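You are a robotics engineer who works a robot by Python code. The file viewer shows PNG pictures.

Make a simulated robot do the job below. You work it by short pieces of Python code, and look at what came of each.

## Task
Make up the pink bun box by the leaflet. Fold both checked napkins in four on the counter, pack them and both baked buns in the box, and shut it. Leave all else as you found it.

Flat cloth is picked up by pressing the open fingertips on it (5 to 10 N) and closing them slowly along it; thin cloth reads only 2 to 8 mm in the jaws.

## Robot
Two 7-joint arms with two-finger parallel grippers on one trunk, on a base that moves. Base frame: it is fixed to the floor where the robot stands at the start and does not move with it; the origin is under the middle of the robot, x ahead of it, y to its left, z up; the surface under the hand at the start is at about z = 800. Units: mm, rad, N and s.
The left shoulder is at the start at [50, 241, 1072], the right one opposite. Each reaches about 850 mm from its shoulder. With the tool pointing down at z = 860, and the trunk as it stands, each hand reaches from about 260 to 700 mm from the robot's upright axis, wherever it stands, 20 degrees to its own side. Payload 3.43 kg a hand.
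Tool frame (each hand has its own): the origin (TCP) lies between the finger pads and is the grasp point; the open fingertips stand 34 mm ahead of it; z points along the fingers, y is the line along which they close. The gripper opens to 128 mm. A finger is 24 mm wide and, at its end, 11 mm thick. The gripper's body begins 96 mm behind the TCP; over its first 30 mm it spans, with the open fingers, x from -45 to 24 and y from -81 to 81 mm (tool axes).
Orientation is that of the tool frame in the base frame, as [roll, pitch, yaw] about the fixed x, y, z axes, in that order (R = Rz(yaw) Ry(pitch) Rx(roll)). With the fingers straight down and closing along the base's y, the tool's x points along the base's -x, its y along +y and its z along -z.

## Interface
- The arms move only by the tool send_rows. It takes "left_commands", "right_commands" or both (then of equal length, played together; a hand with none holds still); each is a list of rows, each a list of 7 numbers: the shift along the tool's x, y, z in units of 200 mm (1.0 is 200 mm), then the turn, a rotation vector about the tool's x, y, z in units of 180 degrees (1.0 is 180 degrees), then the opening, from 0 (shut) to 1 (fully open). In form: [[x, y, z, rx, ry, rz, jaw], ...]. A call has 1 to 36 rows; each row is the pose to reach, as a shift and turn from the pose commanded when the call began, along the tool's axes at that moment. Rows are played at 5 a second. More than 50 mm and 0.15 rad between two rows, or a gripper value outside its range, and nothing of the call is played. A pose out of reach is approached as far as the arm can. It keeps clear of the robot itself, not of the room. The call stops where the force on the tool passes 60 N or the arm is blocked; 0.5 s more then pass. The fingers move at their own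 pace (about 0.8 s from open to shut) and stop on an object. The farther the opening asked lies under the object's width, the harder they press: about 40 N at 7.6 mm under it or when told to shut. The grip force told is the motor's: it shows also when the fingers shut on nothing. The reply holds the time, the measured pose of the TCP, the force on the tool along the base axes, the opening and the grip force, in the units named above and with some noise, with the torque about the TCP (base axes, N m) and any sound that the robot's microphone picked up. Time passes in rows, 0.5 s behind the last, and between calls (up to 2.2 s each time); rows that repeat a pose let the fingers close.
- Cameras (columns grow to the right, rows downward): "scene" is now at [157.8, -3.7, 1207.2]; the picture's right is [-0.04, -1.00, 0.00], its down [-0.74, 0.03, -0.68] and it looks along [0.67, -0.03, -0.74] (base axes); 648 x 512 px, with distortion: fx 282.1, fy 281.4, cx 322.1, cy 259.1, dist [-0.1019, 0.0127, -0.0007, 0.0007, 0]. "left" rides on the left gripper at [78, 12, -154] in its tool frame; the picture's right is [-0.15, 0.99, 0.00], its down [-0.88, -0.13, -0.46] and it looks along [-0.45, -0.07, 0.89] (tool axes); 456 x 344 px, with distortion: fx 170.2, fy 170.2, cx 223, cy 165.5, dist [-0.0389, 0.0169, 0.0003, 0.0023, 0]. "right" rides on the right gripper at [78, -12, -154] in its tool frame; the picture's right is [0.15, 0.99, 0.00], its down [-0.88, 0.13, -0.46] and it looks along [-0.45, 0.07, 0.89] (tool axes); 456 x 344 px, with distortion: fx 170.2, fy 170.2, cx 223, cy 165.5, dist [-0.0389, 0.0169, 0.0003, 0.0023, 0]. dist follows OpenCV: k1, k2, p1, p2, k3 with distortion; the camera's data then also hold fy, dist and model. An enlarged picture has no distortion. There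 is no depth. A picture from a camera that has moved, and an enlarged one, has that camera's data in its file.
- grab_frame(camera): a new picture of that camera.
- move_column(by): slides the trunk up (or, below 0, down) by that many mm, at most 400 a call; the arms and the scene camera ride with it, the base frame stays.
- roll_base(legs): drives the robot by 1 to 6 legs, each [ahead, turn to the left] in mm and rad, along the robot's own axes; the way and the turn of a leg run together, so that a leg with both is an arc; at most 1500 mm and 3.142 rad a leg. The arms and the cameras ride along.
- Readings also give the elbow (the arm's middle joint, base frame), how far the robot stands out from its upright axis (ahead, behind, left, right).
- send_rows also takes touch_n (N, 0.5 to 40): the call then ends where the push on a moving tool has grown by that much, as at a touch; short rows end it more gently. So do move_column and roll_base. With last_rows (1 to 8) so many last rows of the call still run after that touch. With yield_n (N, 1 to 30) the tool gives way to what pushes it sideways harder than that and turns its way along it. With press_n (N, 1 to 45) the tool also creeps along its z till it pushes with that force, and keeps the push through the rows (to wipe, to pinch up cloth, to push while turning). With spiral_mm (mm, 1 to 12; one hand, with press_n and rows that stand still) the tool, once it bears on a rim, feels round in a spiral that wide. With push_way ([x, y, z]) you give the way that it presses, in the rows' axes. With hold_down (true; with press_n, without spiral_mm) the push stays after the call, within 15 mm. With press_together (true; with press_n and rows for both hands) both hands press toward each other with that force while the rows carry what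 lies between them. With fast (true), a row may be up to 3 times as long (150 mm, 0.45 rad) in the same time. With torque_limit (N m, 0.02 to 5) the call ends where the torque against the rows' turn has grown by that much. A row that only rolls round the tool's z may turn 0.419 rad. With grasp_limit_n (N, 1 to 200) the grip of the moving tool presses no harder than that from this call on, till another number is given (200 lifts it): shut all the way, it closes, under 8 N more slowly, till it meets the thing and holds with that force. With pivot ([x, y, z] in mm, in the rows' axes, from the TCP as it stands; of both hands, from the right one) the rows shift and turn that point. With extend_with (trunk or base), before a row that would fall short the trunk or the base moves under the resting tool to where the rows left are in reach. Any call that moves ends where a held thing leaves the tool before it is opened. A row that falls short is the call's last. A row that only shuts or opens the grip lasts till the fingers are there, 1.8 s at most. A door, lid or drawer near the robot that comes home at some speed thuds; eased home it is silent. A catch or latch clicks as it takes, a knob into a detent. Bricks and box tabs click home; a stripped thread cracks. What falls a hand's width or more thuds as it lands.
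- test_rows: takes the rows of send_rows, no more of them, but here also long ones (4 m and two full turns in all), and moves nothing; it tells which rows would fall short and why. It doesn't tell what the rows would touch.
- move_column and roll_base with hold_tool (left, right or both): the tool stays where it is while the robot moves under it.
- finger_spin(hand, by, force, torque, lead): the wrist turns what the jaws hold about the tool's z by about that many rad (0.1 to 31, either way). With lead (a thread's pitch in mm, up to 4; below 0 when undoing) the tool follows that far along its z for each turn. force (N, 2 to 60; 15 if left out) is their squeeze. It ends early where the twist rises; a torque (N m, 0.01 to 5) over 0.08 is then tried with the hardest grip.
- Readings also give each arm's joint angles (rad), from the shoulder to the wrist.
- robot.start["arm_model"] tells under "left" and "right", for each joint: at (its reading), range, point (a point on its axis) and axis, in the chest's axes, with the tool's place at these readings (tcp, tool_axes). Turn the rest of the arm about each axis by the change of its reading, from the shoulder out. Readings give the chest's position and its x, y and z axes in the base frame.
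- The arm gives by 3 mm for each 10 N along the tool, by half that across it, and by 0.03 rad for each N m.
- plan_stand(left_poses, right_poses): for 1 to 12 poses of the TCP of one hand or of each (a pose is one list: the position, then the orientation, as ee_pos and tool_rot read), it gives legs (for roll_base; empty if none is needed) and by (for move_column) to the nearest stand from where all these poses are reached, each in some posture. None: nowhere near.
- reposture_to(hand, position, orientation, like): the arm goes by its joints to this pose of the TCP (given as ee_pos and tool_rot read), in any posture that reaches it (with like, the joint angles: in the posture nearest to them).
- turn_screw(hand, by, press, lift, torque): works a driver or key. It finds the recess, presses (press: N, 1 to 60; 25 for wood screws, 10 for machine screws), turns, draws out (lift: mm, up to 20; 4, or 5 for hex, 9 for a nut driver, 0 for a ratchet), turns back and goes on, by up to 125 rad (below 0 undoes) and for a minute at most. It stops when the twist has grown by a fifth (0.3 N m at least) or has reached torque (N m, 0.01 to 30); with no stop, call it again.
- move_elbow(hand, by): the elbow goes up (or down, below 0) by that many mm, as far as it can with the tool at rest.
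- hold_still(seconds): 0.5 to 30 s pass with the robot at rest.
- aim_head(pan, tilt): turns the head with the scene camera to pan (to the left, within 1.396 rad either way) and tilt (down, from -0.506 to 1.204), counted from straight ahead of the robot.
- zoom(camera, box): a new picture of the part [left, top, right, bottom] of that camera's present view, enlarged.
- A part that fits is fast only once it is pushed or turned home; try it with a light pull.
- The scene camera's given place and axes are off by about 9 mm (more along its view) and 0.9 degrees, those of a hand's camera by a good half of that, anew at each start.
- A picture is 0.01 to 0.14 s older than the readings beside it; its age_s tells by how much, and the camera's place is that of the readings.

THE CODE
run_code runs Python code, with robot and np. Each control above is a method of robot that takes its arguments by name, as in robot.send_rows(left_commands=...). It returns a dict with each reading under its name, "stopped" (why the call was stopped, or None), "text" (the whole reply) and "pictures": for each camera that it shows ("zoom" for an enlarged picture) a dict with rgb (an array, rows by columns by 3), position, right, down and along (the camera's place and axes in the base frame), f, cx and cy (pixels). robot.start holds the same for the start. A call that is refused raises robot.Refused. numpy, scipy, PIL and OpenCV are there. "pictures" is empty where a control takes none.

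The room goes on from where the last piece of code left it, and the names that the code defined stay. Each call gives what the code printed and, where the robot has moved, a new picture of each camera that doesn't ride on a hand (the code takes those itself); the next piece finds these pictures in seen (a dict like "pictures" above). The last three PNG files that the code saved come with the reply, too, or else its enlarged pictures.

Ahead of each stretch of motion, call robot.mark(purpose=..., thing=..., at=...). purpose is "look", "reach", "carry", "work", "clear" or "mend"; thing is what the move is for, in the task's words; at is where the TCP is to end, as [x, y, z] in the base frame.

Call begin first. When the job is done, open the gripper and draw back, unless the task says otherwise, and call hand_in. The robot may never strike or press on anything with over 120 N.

Request:
begin()

```text
The code runs in /workdir/runs/start0.
time_s: 0.0
left_ee_pos: [288.7, 99.0, 991.5]
left_tool_rot: [-3.142, 0.0, -3.14]
left_force: [0.0, 0.0, 0.0]
left_ft_torque: [0.0, 0.0, 0.0]
left_width: 128.0
left_finger_force: 0.1
left_joint angles: [1.957, 0.583, -1.375, 2.178, -1.07, 1.705, -1.478]
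left_elbow: [298.0, 395.0, 1177.0]
right_ee_pos: [404.0, -175.8, 1013.8]
right_tool_rot: [-3.142, 0.0, -3.142]
right_force: [0.0, 0.0, 0.0]
right_ft_torque: [0.0, 0.0, 0.0]
right_width: 128.0
right_finger_force: 0.1
right_joint angles: [2.154, 0.731, -1.719, 1.841, -1.091, 1.693, -2.033]
right_elbow: [255.0, -433.0, 1204.0]
trunk travel left (down, up): [-244.0, 157.0]
robot x, y, heading: [-1.6, 0.1, -0.003]
stands out: [450.0, 280.0, 460.0, 500.0]
chest position: [0.0, 0.0, 1072.4]
chest axes: [[1.0, 0.0, 0.0], [0.0, 1.0, 0.0], [0.0, 0.0, 1.0]]
head pan, tilt: [-0.042, 0.829]
at 0 s; pictures: scene
```

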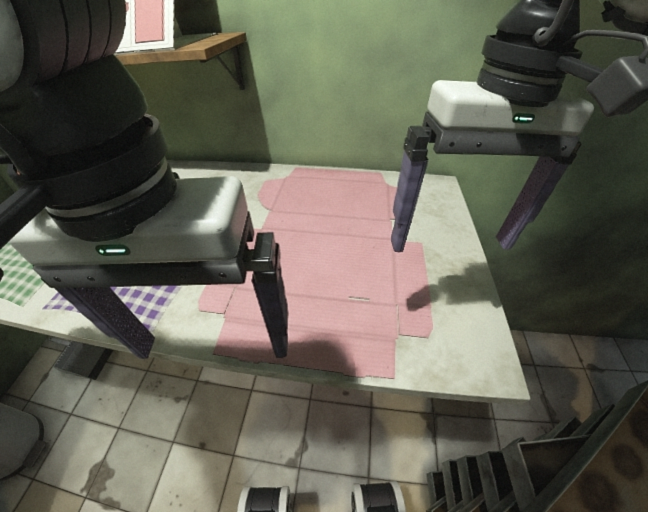

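```python
from PIL import Image
import json
print(robot.start.keys())
print(robot.start['arm_model'])
def save(p,name,s=1):
    im=Image.fromarray(p['rgb'])
    if s!=1: im=im.resize((int(im.width*s),int(im.height*s)),Image.LANCZOS)
    im.save(name)
L=robot.grab_frame(camera='left'); R=robot.grab_frame(camera='right')
print(L.keys())
save(L['pictures']['left'],'l.png',2); save(R['pictures']['right'],'r.png',2)
z=robot.zoom(camera='scene',box=[90,0,210,90])
save(z['pictures']['zoom'],'z.png')
for k,v in L['pictures']['left'].items():
    if k!='rgb': print(k,v)
for k,v in z['pictures']['zoom'].items():
    if k!='rgb': print(k,v)
```

```text
dict_keys(['stopped', 'text', 'time_s', 'left_ee_pos', 'left_tool_rot', 'left_force', 'left_ft_torque', 'left_width', 'left_finger_force', 'left_joint angles', 'left_elbow', 'right_ee_pos', 'right_tool_rot', 'right_force', 'right_ft_torque', 'right_width', 'right_finger_force', 'right_joint angles', 'right_elbow', 'trunk travel left (down, up)', 'robot x, y, heading', 'stands out', 'chest position', 'chest axes', 'head pan, tilt', 'pictures', 'arm_model'])
{'left': {'at': [1.95686, 0.58311, -1.37567, 2.17869, -1.06901, 1.70571, -1.47794], 'range': [[-1.15192, 2.96706], [-0.40143, 2.56563], [-2.56563, 2.56563], [0.03491, 2.51327], [-2.86234, 2.86234], [-2.00713, 2.00713], [-3.00197, 3.00197]], 'point': [[50.0, 176.7, 0.0], [50.0, 241.1, 0.0], [121.9, 292.4, 29.2], [298.3, 395.5, 105.1], [307.1, 300.4, 127.6], [288.6, 99.1, 155.1], [288.6, 99.1, 100.1]], 'axis': [[0.0, -1.0, 0.0], [-0.3766, 0.0, 0.9264], [-0.7733, -0.5506, -0.3143], [0.4683, -0.1619, -0.8686], [0.0909, 0.9867, -0.1349], [0.9958, -0.0917, 0.0003], [-0.0002, 0.0004, 1.0]], 'slides': [False, False, False, False, False, False, False], 'tcp': [288.7, 99.0, -80.9], 'tool_axes':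 [[-1.0, -0.001, -0.0002], [-0.001, 1.0, -0.0004], [0.0002, -0.0004, -1.0]]}, 'right': {'at': [2.15356, 0.73059, -1.7195, 1.8408, -1.09031, 1.69227, -2.03383], 'range': [[-1.15192, 2.96706], [-0.40143, 2.56563], [-2.56563, 2.56563], [0.03491, 2.51327], [-2.86234, 2.86234], [-2.00713, 2.00713], [-3.00197, 3.00197]], 'point': [[50.0, -176.8, 0.0], [50.0, -241.2, 0.0], [107.8, -303.2, 38.1], [255.4, -433.3, 131.8], [313.4, -357.0, 152.7], [403.9, -175.8, 177.5], [403.9, -175.8, 122.5]], 'axis': [[0.0, -1.0, 0.0], [0.5503, 0.0, -0.835], [0.6219, -0.6673, 0.4099], [-0.4617, 0.1103, 0.8801], [0.4438, 0.8879, 0.1215], [-0.8945, 0.4471, 0.0], [0.0002, 0.0003, -1.0]], 'slides': [False, False, False, False, False, False, False], 'tcp': [404.0, -175.8, -58.5], 'tool_axes': [[-1.0, 0.0004, -0.0002], [0.0004, 1.0, 0.0003], [0.0002, 0.0003, -1.0]]}}
dict_keys(['stopped', 'text', 'taken', 'pictures'])
position [ 210.9  110.3 1144.9]
right [ 1.454e-01  9.894e-01 -9.000e-04]
down [ 0.8808 -0.1291  0.4556]
along [ 0.4506 -0.0671 -0.8902]
f 170.2
cx 223.0
cy 165.5
fy 170.2
dist [-0.0389  0.0169  0.0003  0.0023  0.    ]
model radial
age_s 0.036
position [ 157.8   -3.7 1207.2]
right [-0.0411 -0.9992  0.    ]
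down [-0.7369  0.0303 -0.6753]
along [ 0.6747 -0.0277 -0.7376]
f 1115.2
cx 1106.3
cy 1221.6
age_s 0.024
at 0 s; pictures: l.png, r.png, z.png
```

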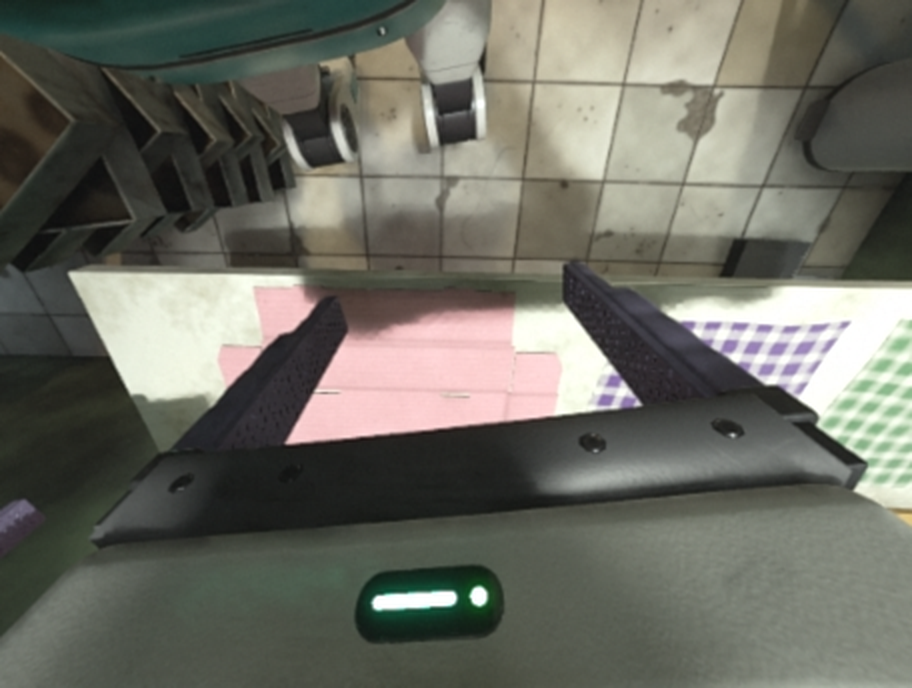

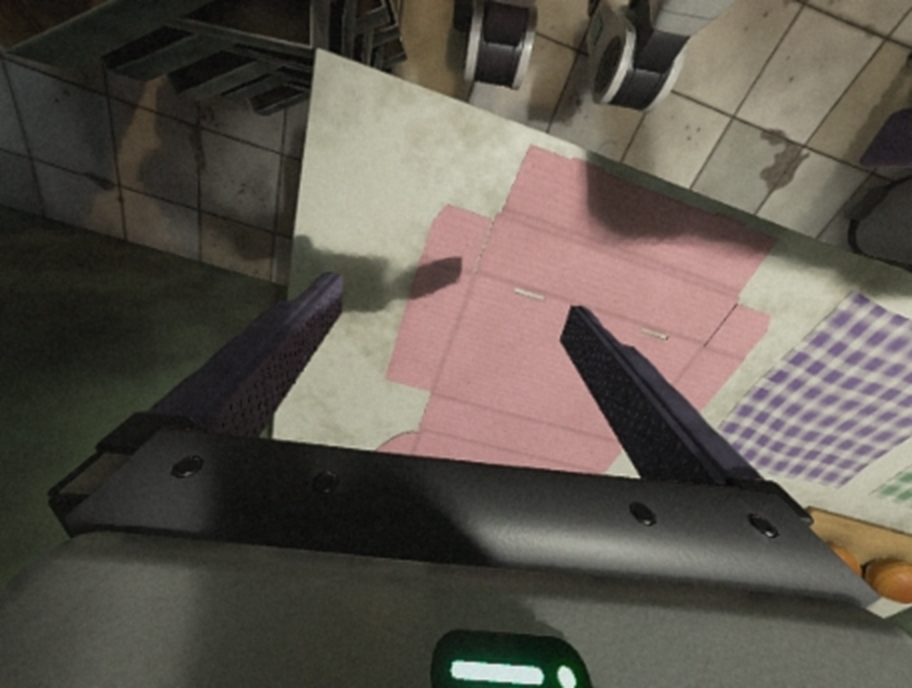

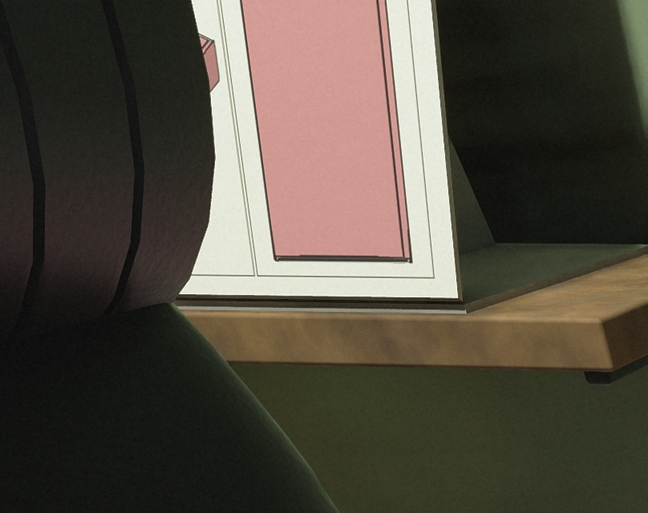

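```python
import cv2
from scipy.spatial.transform import Rotation as Rot, Slerp
np.set_printoptions(precision=1,suppress=True,linewidth=160)
def Kd(p):
    K=np.array([[p['f'],0,p['cx']],[0,p.get('fy',p['f']),p['cy']],[0,0,1.]])
    d=np.array(p.get('dist',np.zeros(5)),float)
    return K,d
def camR(p): return np.array([p['right'],p['down'],p['along']],float).T
def ray(p,u,v):
    K,d=Kd(p)
    x=cv2.undistortPointsIter(np.array([[[u,v]]],float),K,d,None,None,(3,100,1e-9))[0,0]
    r=camR(p)@np.array([x[0],x[1],1]); return np.array(p['position'],float),r/np.linalg.norm(r)
def onz(p,u,v,z=800):
    o,r=ray(p,u,v); return o+r*(z-o[2])/r[2]
def proj(p,P):
    K,d=Kd(p); P=np.atleast_2d(np.array(P,float))
    Q=(P-np.array(p['position']))@camR(p)
    x=Q[:,0]/Q[:,2]; y=Q[:,1]/Q[:,2]; r2=x*x+y*y
    k=1+d[0]*r2+d[1]*r2*r2+d[4]*r2**3
    xd=x*k+2*d[2]*x*y+d[3]*(r2+2*x*x); yd=y*k+d[2]*(r2+2*y*y)+2*d[3]*x*y
    out=np.c_[K[0,0]*xd+K[0,2],K[1,1]*yd+K[1,2]]
    out[Q[:,2]<=1]=-1e4
    return out
def tri(*rays):
    A=np.zeros((3,3));b=np.zeros(3)
    for o,r in rays:
        M=np.eye(3)-np.outer(r,r);A+=M;b+=M@o
    P=np.linalg.solve(A,b)
    return P,[float(np.linalg.norm(np.cross(P-o,r))) for o,r in rays]
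def ortho(p,x0,x1,y0,y1,z=800,s=2,grid=50):
    xs=np.arange(x1,x0,-1/s); ys=np.arange(y1,y0,-1/s)
    X,Y=np.meshgrid(xs,ys,indexing='ij')
    uv=proj(p,np.c_[X.ravel(),Y.ravel(),np.full(X.size,z)]).reshape(X.shape+(2,)).astype(np.float32)
    im=cv2.remap(np.ascontiguousarray(p['rgb']),uv[...,0],uv[...,1],cv2.INTER_CUBIC)
    if grid:
        for x in range(int(np.ceil(x0/grid))*grid,int(x1)+1,grid):
            r=int((x1-x)*s); cv2.line(im,(0,r),(12,r),(255,255,0),1); cv2.putText(im,str(x),(14,r+4),0,0.4,(255,255,0),1)
            for y in range(int(np.ceil(y0/grid))*grid,int(y1)+1,grid):
                c=int((y1-y)*s); cv2.drawMarker(im,(c,r),(0,0,255),0,5,1)
        for y in range(int(np.ceil(y0/grid))*grid,int(y1)+1,grid):
            c=int((y1-y)*s); cv2.line(im,(c,0),(c,12),(255,255,0),1); cv2.putText(im,str(y),(c-12,24),0,0.4,(255,255,0),1)
    return im
def sv(im,name): Image.fromarray(im).save(name)
def zoom(cam,box): return robot.zoom(camera=cam,box=box)['pictures']['zoom']
def grab(cam): return robot.grab_frame(camera=cam)['pictures'][cam]
S0=grab('scene'); R0=grab('right'); L0=grab('left')
Z0=zoom('scene',[170,150,470,390]); save(Z0,'z0.png',2)
sv(ortho(Z0,250,900,-250,250,s=1.8),'o0.png')
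sv(ortho(R0,250,900,-350,550,s=1.3),'o1.png')
```

```text
at 0 s; pictures: z0.png, o0.png, o1.png
```

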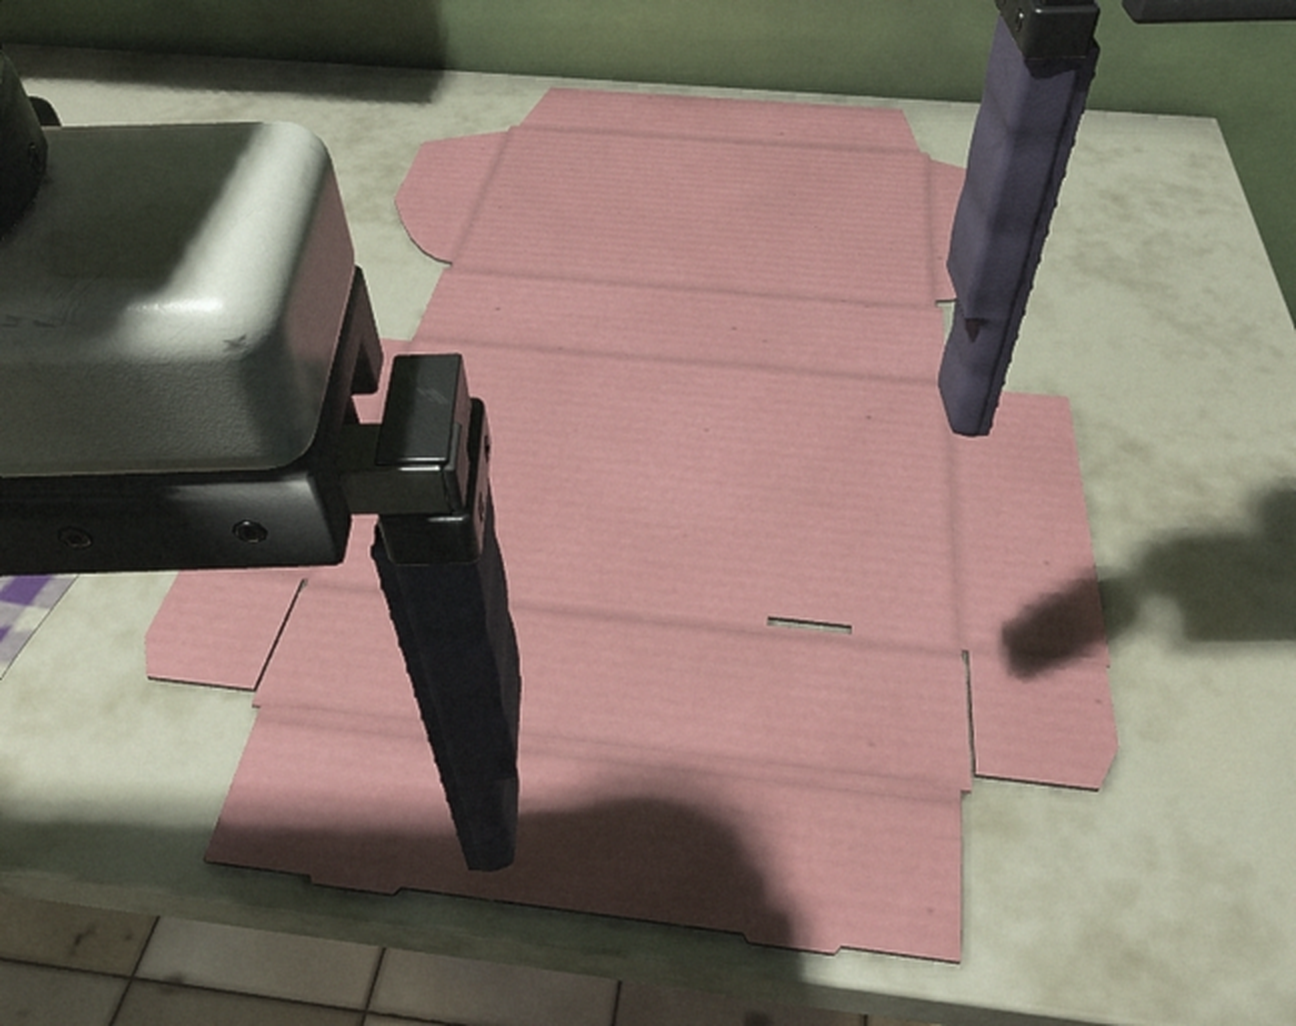

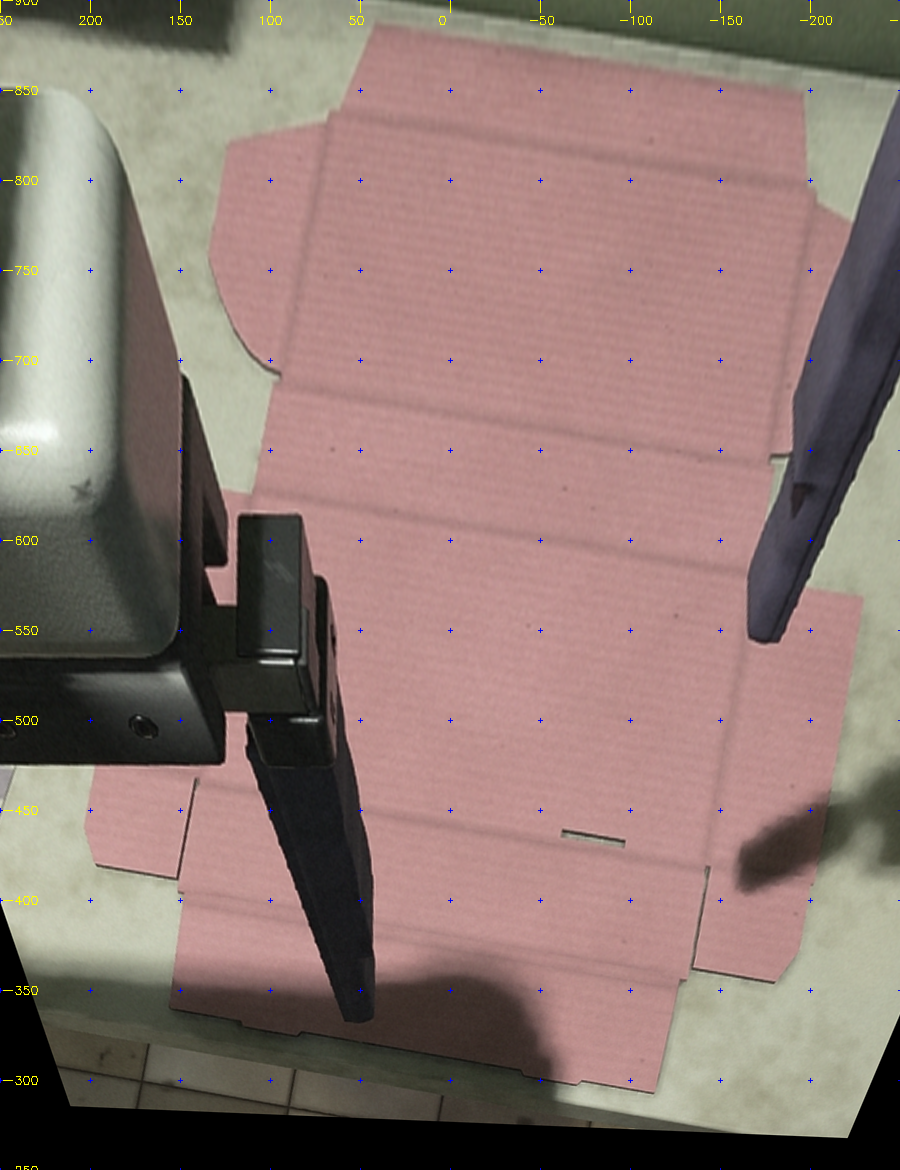

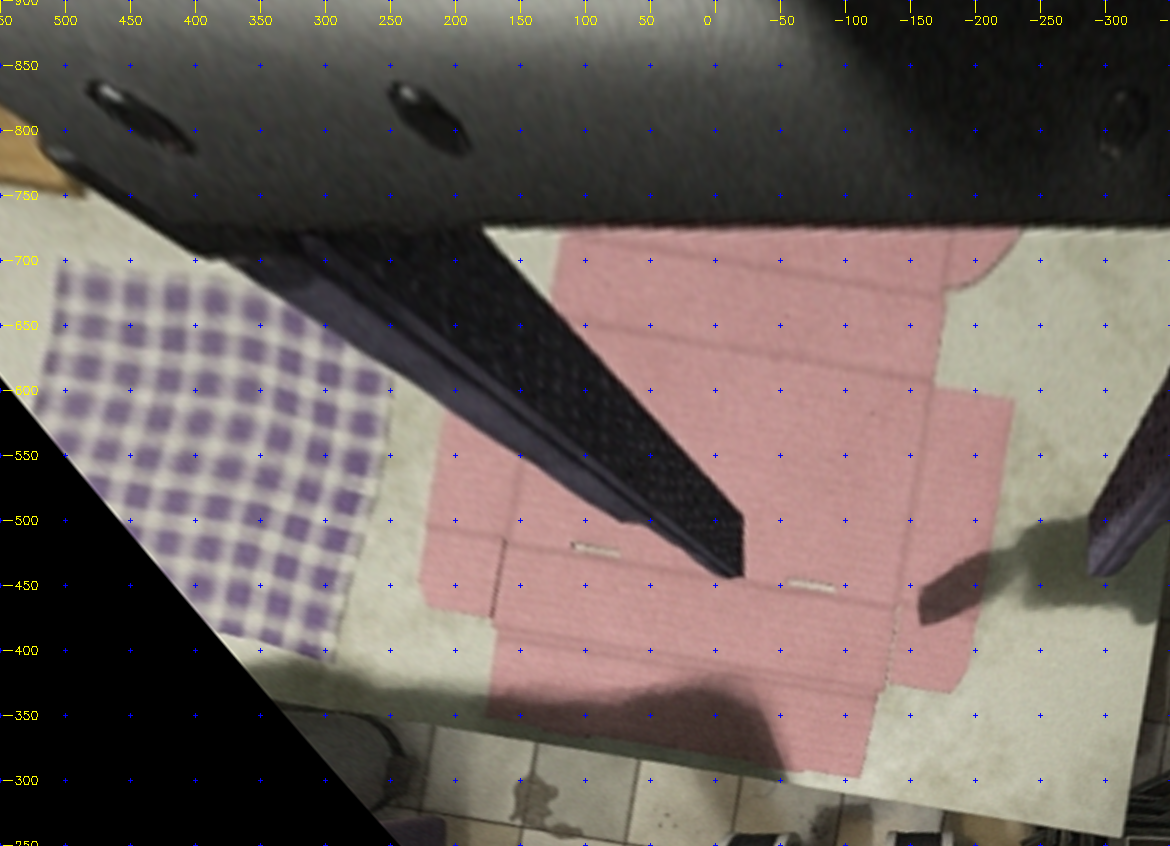

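```python
last=dict(robot.start)
def meas(h,r=None):
    r=r or last
    return np.array(r[h+'_ee_pos'],float),Rot.from_euler('xyz',r[h+'_tool_rot']).as_matrix()
cmd={h:meas(h) for h in('left','right')}
jaw={'left':128.,'right':128.}
def rows_from(h,poses,base=None):
    p0,R0_=base or cmd[h]; out=[]
    for p,R_,w in poses:
        d=R0_.T@(np.array(p)-p0)/200; rv=Rot.from_matrix(R0_.T@R_).as_rotvec()/np.pi
        out.append([float(x) for x in list(d)+list(rv)]+[float(np.clip(w/128,0,1))])
    return out
def show(r,hs=('left','right')):
    print('t',r.get('time_s'),'stopped:',r.get('stopped'))
    for h in hs:
        print(' ',h,np.array(r[h+'_ee_pos']),np.round(np.degrees(r[h+'_tool_rot']),1),'F',r[h+'_force'],'T',r[h+'_ft_torque'],'w',r[h+'_width'],'g',r[h+'_finger_force'],'q',np.round(r[h+'_joint angles'],2).tolist(),'el',r[h+'_elbow'])
    known=('time_s','left_','right_','trunk travel','robot x','stands out','chest','head pan')
    for l in r['text'].split('\n'):
        if l.strip() and not l.startswith(known): print('  >',l)
def interp(start,wps,step=35,rstep=0.12):
    # wps: (p,R,w[,n]) ; returns dense poses
    out=[];p0,R0_,w0=start
    for wp in wps:
        p,R_,w=wp[:3]; p=np.array(p,float)
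        rv=Rot.from_matrix(R0_.T@R_).as_rotvec()
        n=max(1,int(np.ceil(max(np.linalg.norm(p-p0)/step,np.linalg.norm(rv)/rstep)-1e-6)))
        if len(wp)>3: n=max(wp[3],int(np.ceil(max(np.linalg.norm(p-p0)/49,np.linalg.norm(rv)/0.147))))
        for i in range(1,n+1):
            t=i/n; out.append((p0+(p-p0)*t,R0_@Rot.from_rotvec(rv*t).as_matrix(),w0+(w-w0)*t))
        p0,R0_,w0=p,R_,w
    return out
def st(h): return (cmd[h][0],cmd[h][1],jaw[h])
def play(L=None,R=None,quiet=False,**kw):
    global last
    P={h:list(x) for h,x in(('left',L),('right',R)) if x}
    n=max(len(x) for x in P.values())
    for h in P: P[h]+= [P[h][-1]]*(n-len(P[h]))
    k=int(np.ceil(n/36)); m=int(np.ceil(n/k))
    for i in range(0,n,m):
        args={h+'_commands':rows_from(h,P[h][i:i+m]) for h in P}
        r=robot.send_rows(**args,**kw); last=r
        for h in P:
            p,R_,w=P[h][i:i+m][-1]; jaw[h]=w
            mp,mR=meas(h)
            err=np.linalg.norm(mp-p); aerr=np.linalg.norm(Rot.from_matrix(mR.T@R_).as_rotvec())
            if r['stopped'] or any(x in kw for x in('press_n','yield_n')) or err>6 or aerr>0.06:
                cmd[h]=(mp,mR)
                if not quiet: print('  [resync',h,'err %.1f mm %.3f rad]'%(err,aerr))
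            else: cmd[h]=(np.array(p,float),R_)
        if r['stopped']: break
    if not quiet: show(r,tuple(P))
    return r
def go(L=None,R=None,step=35,rstep=0.12,**kw):
    return play(interp(st('left'),L,step,rstep) if L else None,interp(st('right'),R,step,rstep) if R else None,**kw)
def Rzy(z,y):
    z=np.array(z,float);z/=np.linalg.norm(z);y=np.array(y,float);y-=z*(y@z);y/=np.linalg.norm(y)
    return np.c_[np.cross(y,z),y,z]
def rot(ax,deg): 
    ax=np.array(ax,float); return Rot.from_rotvec(ax/np.linalg.norm(ax)*np.radians(deg)).as_matrix()
DOWN=Rzy([0,0,-1],[0,1,0])
robot.mark(purpose='look',thing='leaflet',at=[290,350,1000])
go(L=[([290,350,1000],DOWN,128)])
r=robot.aim_head(pan=0.5,tilt=0.35); last=r; print(r['text'])
```

```text
t 2.1 stopped: None
  left [ 290.4  350.  1000. ] [-179.7    0.   180. ] F [-0.1, 1.2, 0.6] T [-0.32, -0.21, -0.14] w 128.0 g 0.0 q [1.93, 1.43, -1.32, 2.21, -1.14, 2.01, -2.26] el [106.0, 546.0, 1100.0]
  > left joints allow a turn about the tool's z of: [0.698, -5.236]
time_s: 3.5
left_ee_pos: [290.2, 349.5, 1000.0]
left_tool_rot: [-3.142, 0.0, -3.14]
left_force: [-0.3, 1.2, 0.3]
left_ft_torque: [-0.31, -0.23, -0.13]
left_width: 128.0
left_finger_force: 0.1
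left_joint angles: [1.932, 1.429, -1.321, 2.21, -1.136, 2.012, -2.255]
left_elbow: [107.0, 545.0, 1100.0]
right_ee_pos: [404.0, -175.8, 1013.7]
right_tool_rot: [-3.142, 0.0, -3.142]
right_force: [0.1, 0.2, 0.7]
right_ft_torque: [-0.08, 0.06, -0.07]
right_width: 128.0
right_finger_force: 0.1
right_joint angles: [2.152, 0.731, -1.721, 1.841, -1.091, 1.691, -2.033]
right_elbow: [256.0, -433.0, 1205.0]
trunk travel left (down, up): [-244.0, 157.0]
robot x, y, heading: [-1.6, 0.1, -0.003]
stands out: [450.0, 280.0, 610.0, 500.0]
chest position: [0.0, 0.0, 1073.1]
chest axes: [[1.0, 0.0, 0.0], [0.0, 1.0, 0.0], [0.0, 0.0, 1.0]]
head pan, tilt: [0.501, 0.353]
at 3 s; pictures: scene
```

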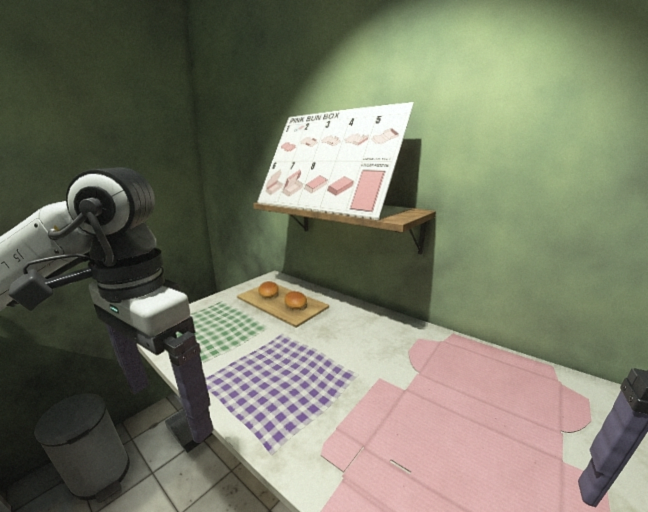

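```python
S1=grab('scene')
Za=zoom('scene',[255,95,420,225]); save(Za,'za.png',2)
Zb=zoom('scene',[262,108,345,173]); save(Zb,'zb.png',2)
Zc=zoom('scene',[330,105,413,170]); save(Zc,'zc.png',2)
```

```text
at 3 s; pictures: za.png, zb.png, zc.png
```

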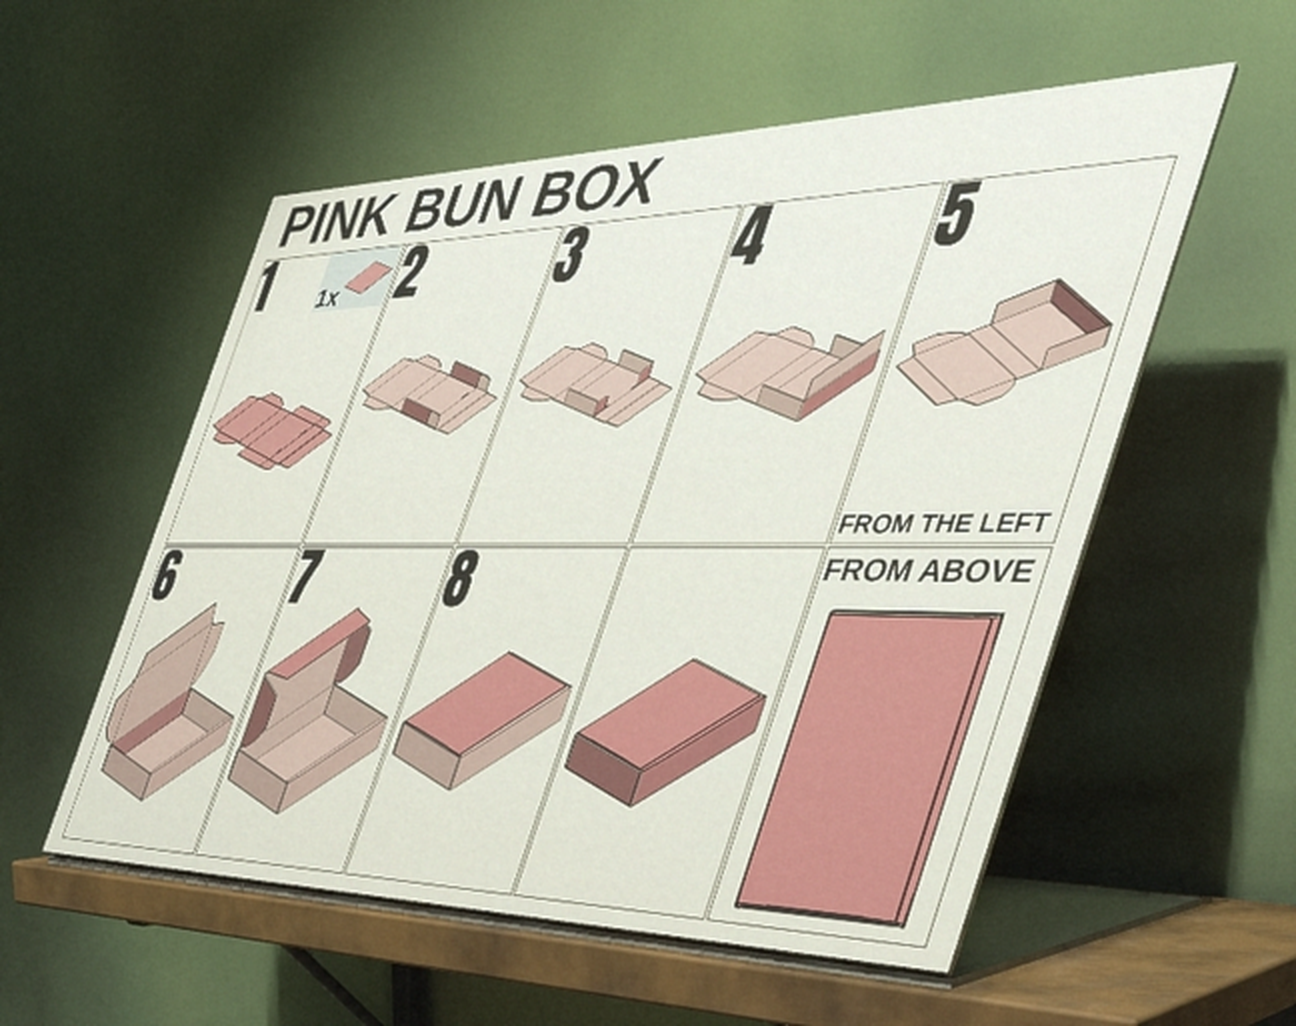

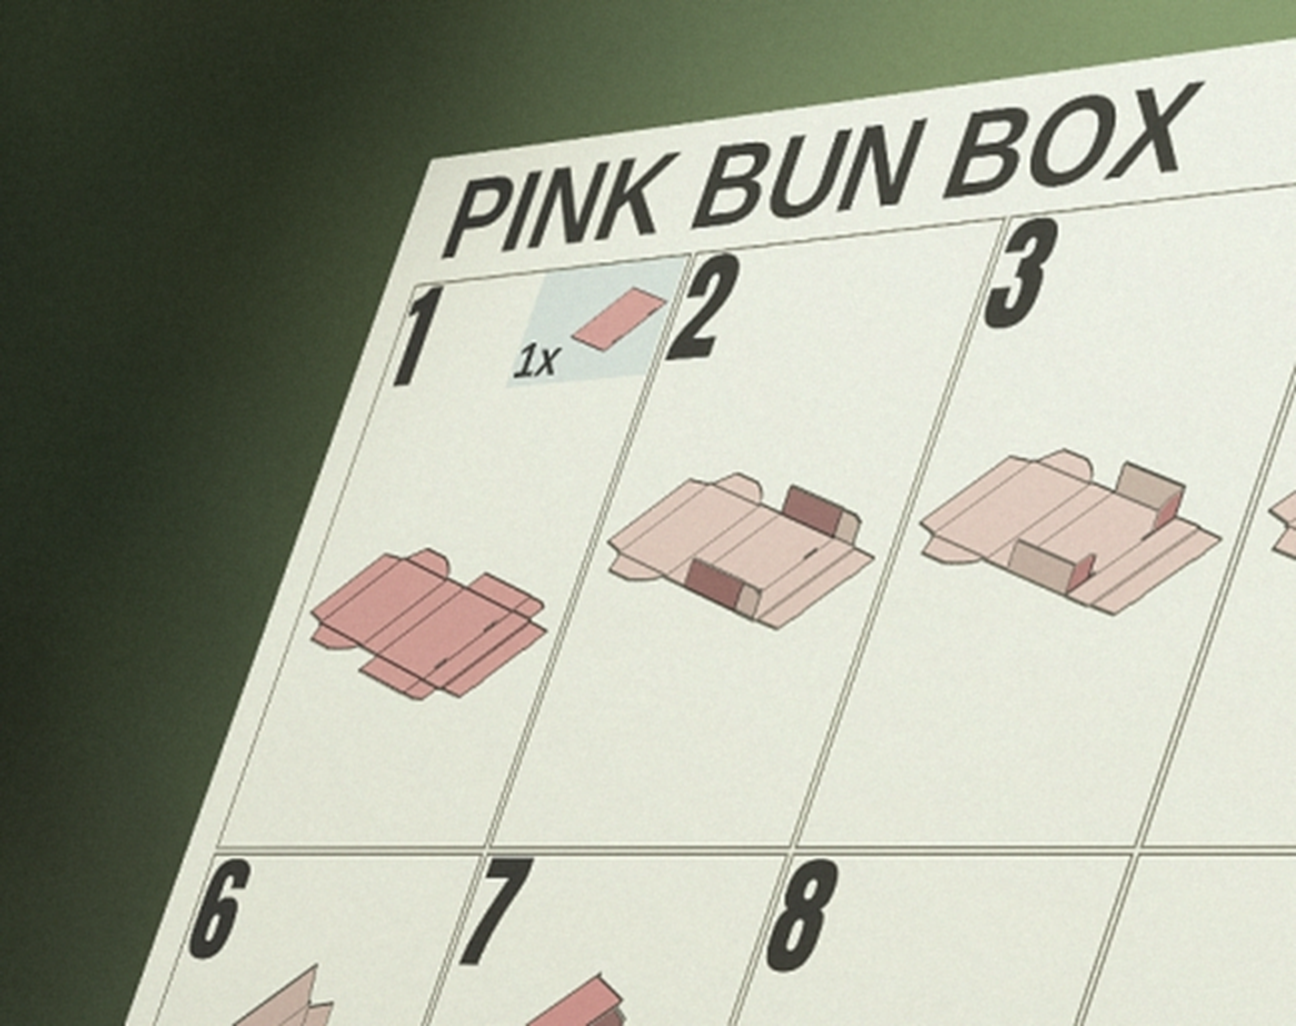

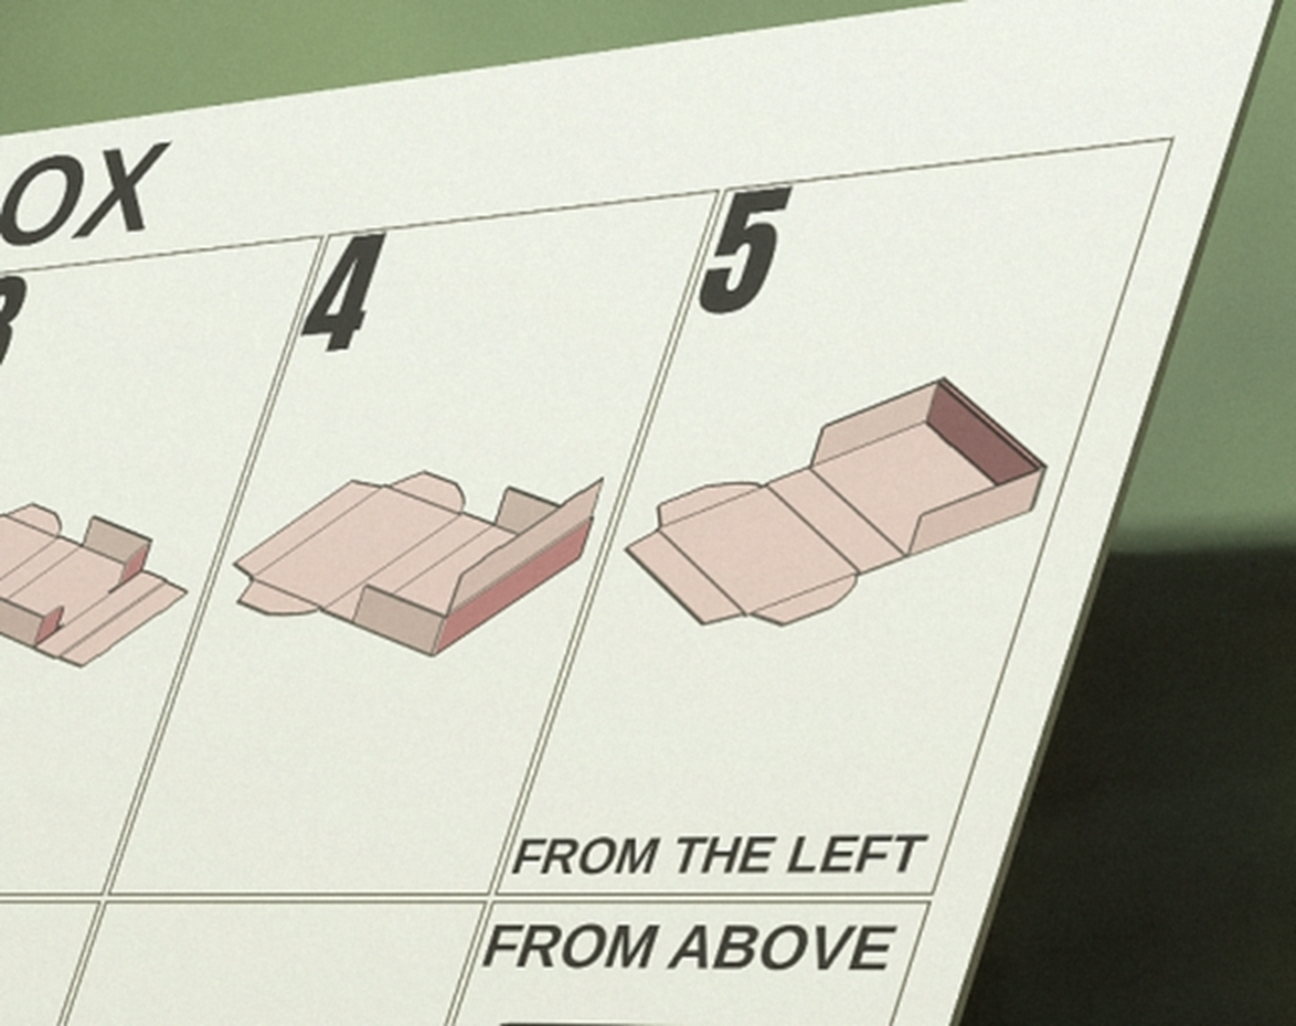

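```python
Zd=zoom('scene',[260,158,350,215]); save(Zd,'zd.png',2)
Ze=zoom('scene',[180,270,380,460]); save(Ze,'ze.png',2)
Zf=zoom('scene',[310,300,620,512]); save(Zf,'zf.png',2)
```

```text
at 3 s; pictures: zd.png, ze.png, zf.png
```

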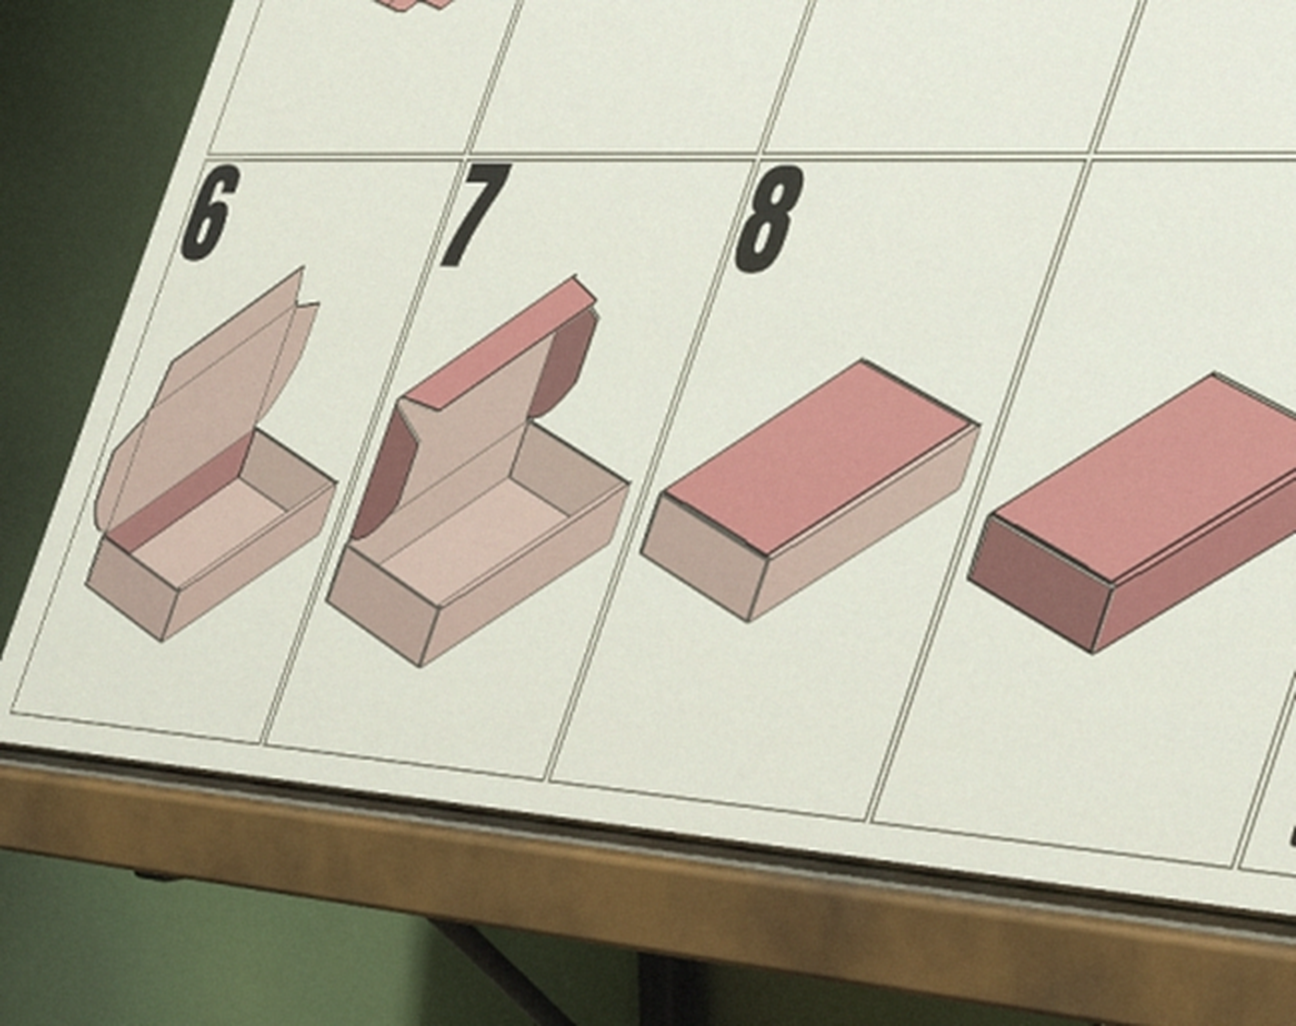

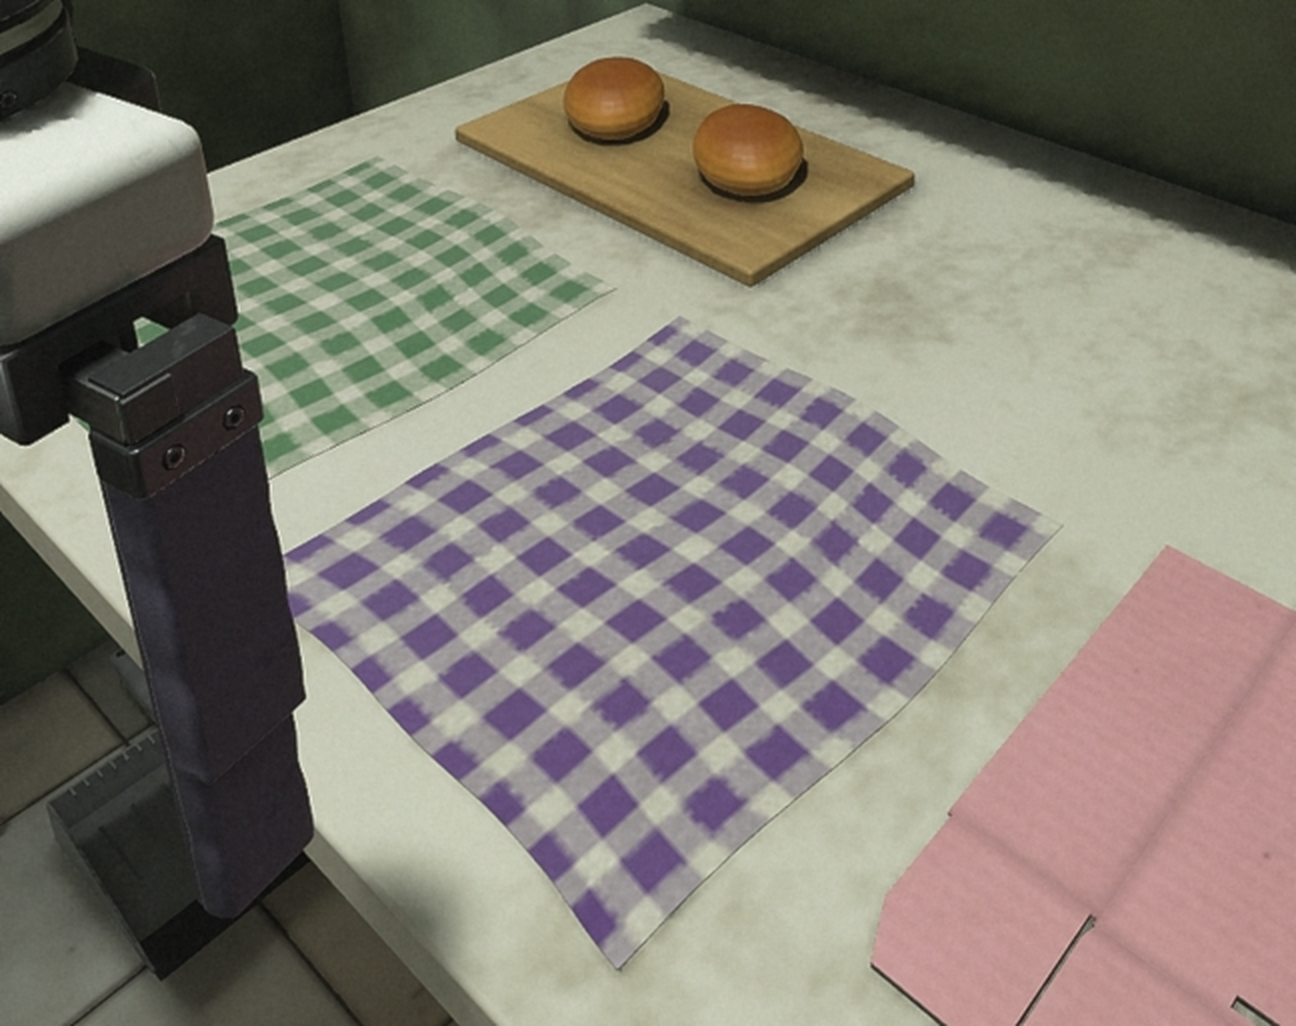

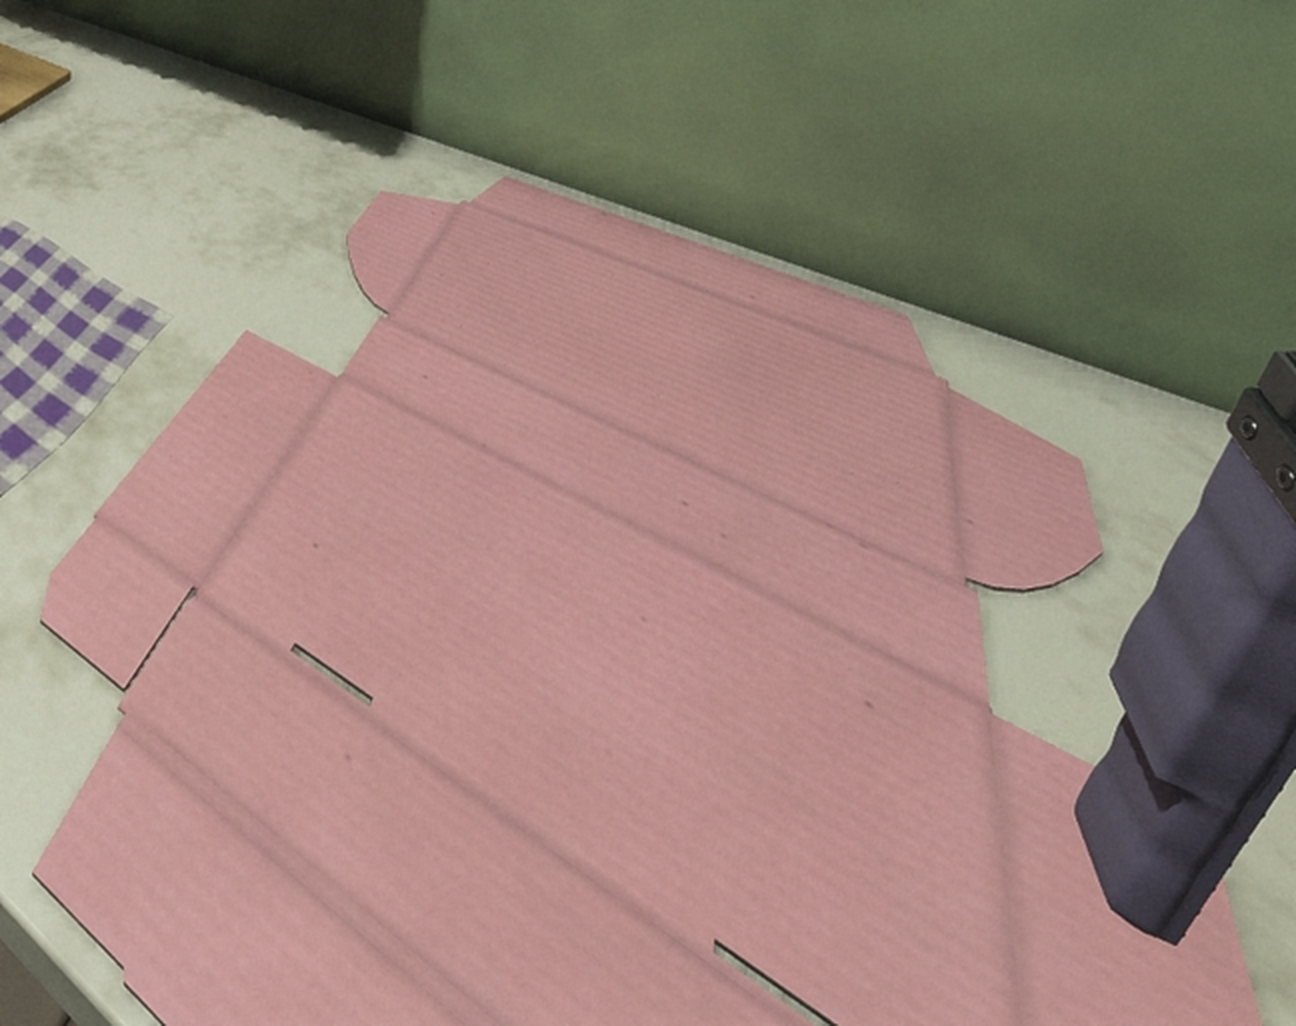

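```python
Zg=zoom('scene',[550,400,648,512]); save(Zg,'zg.png',1.5)
Zh=zoom('scene',[310,370,420,480]); save(Zh,'zh.png',2)
Zi=zoom('right',[180,70,290,200]); save(Zi,'zi.png',2.5)
print(Zi['rgb'].shape,Zi['f'],Zg['f'])
```

```text
(347, 456, 3) 448.9 903.1
at 3 s; pictures: zg.png, zh.png, zi.png
```

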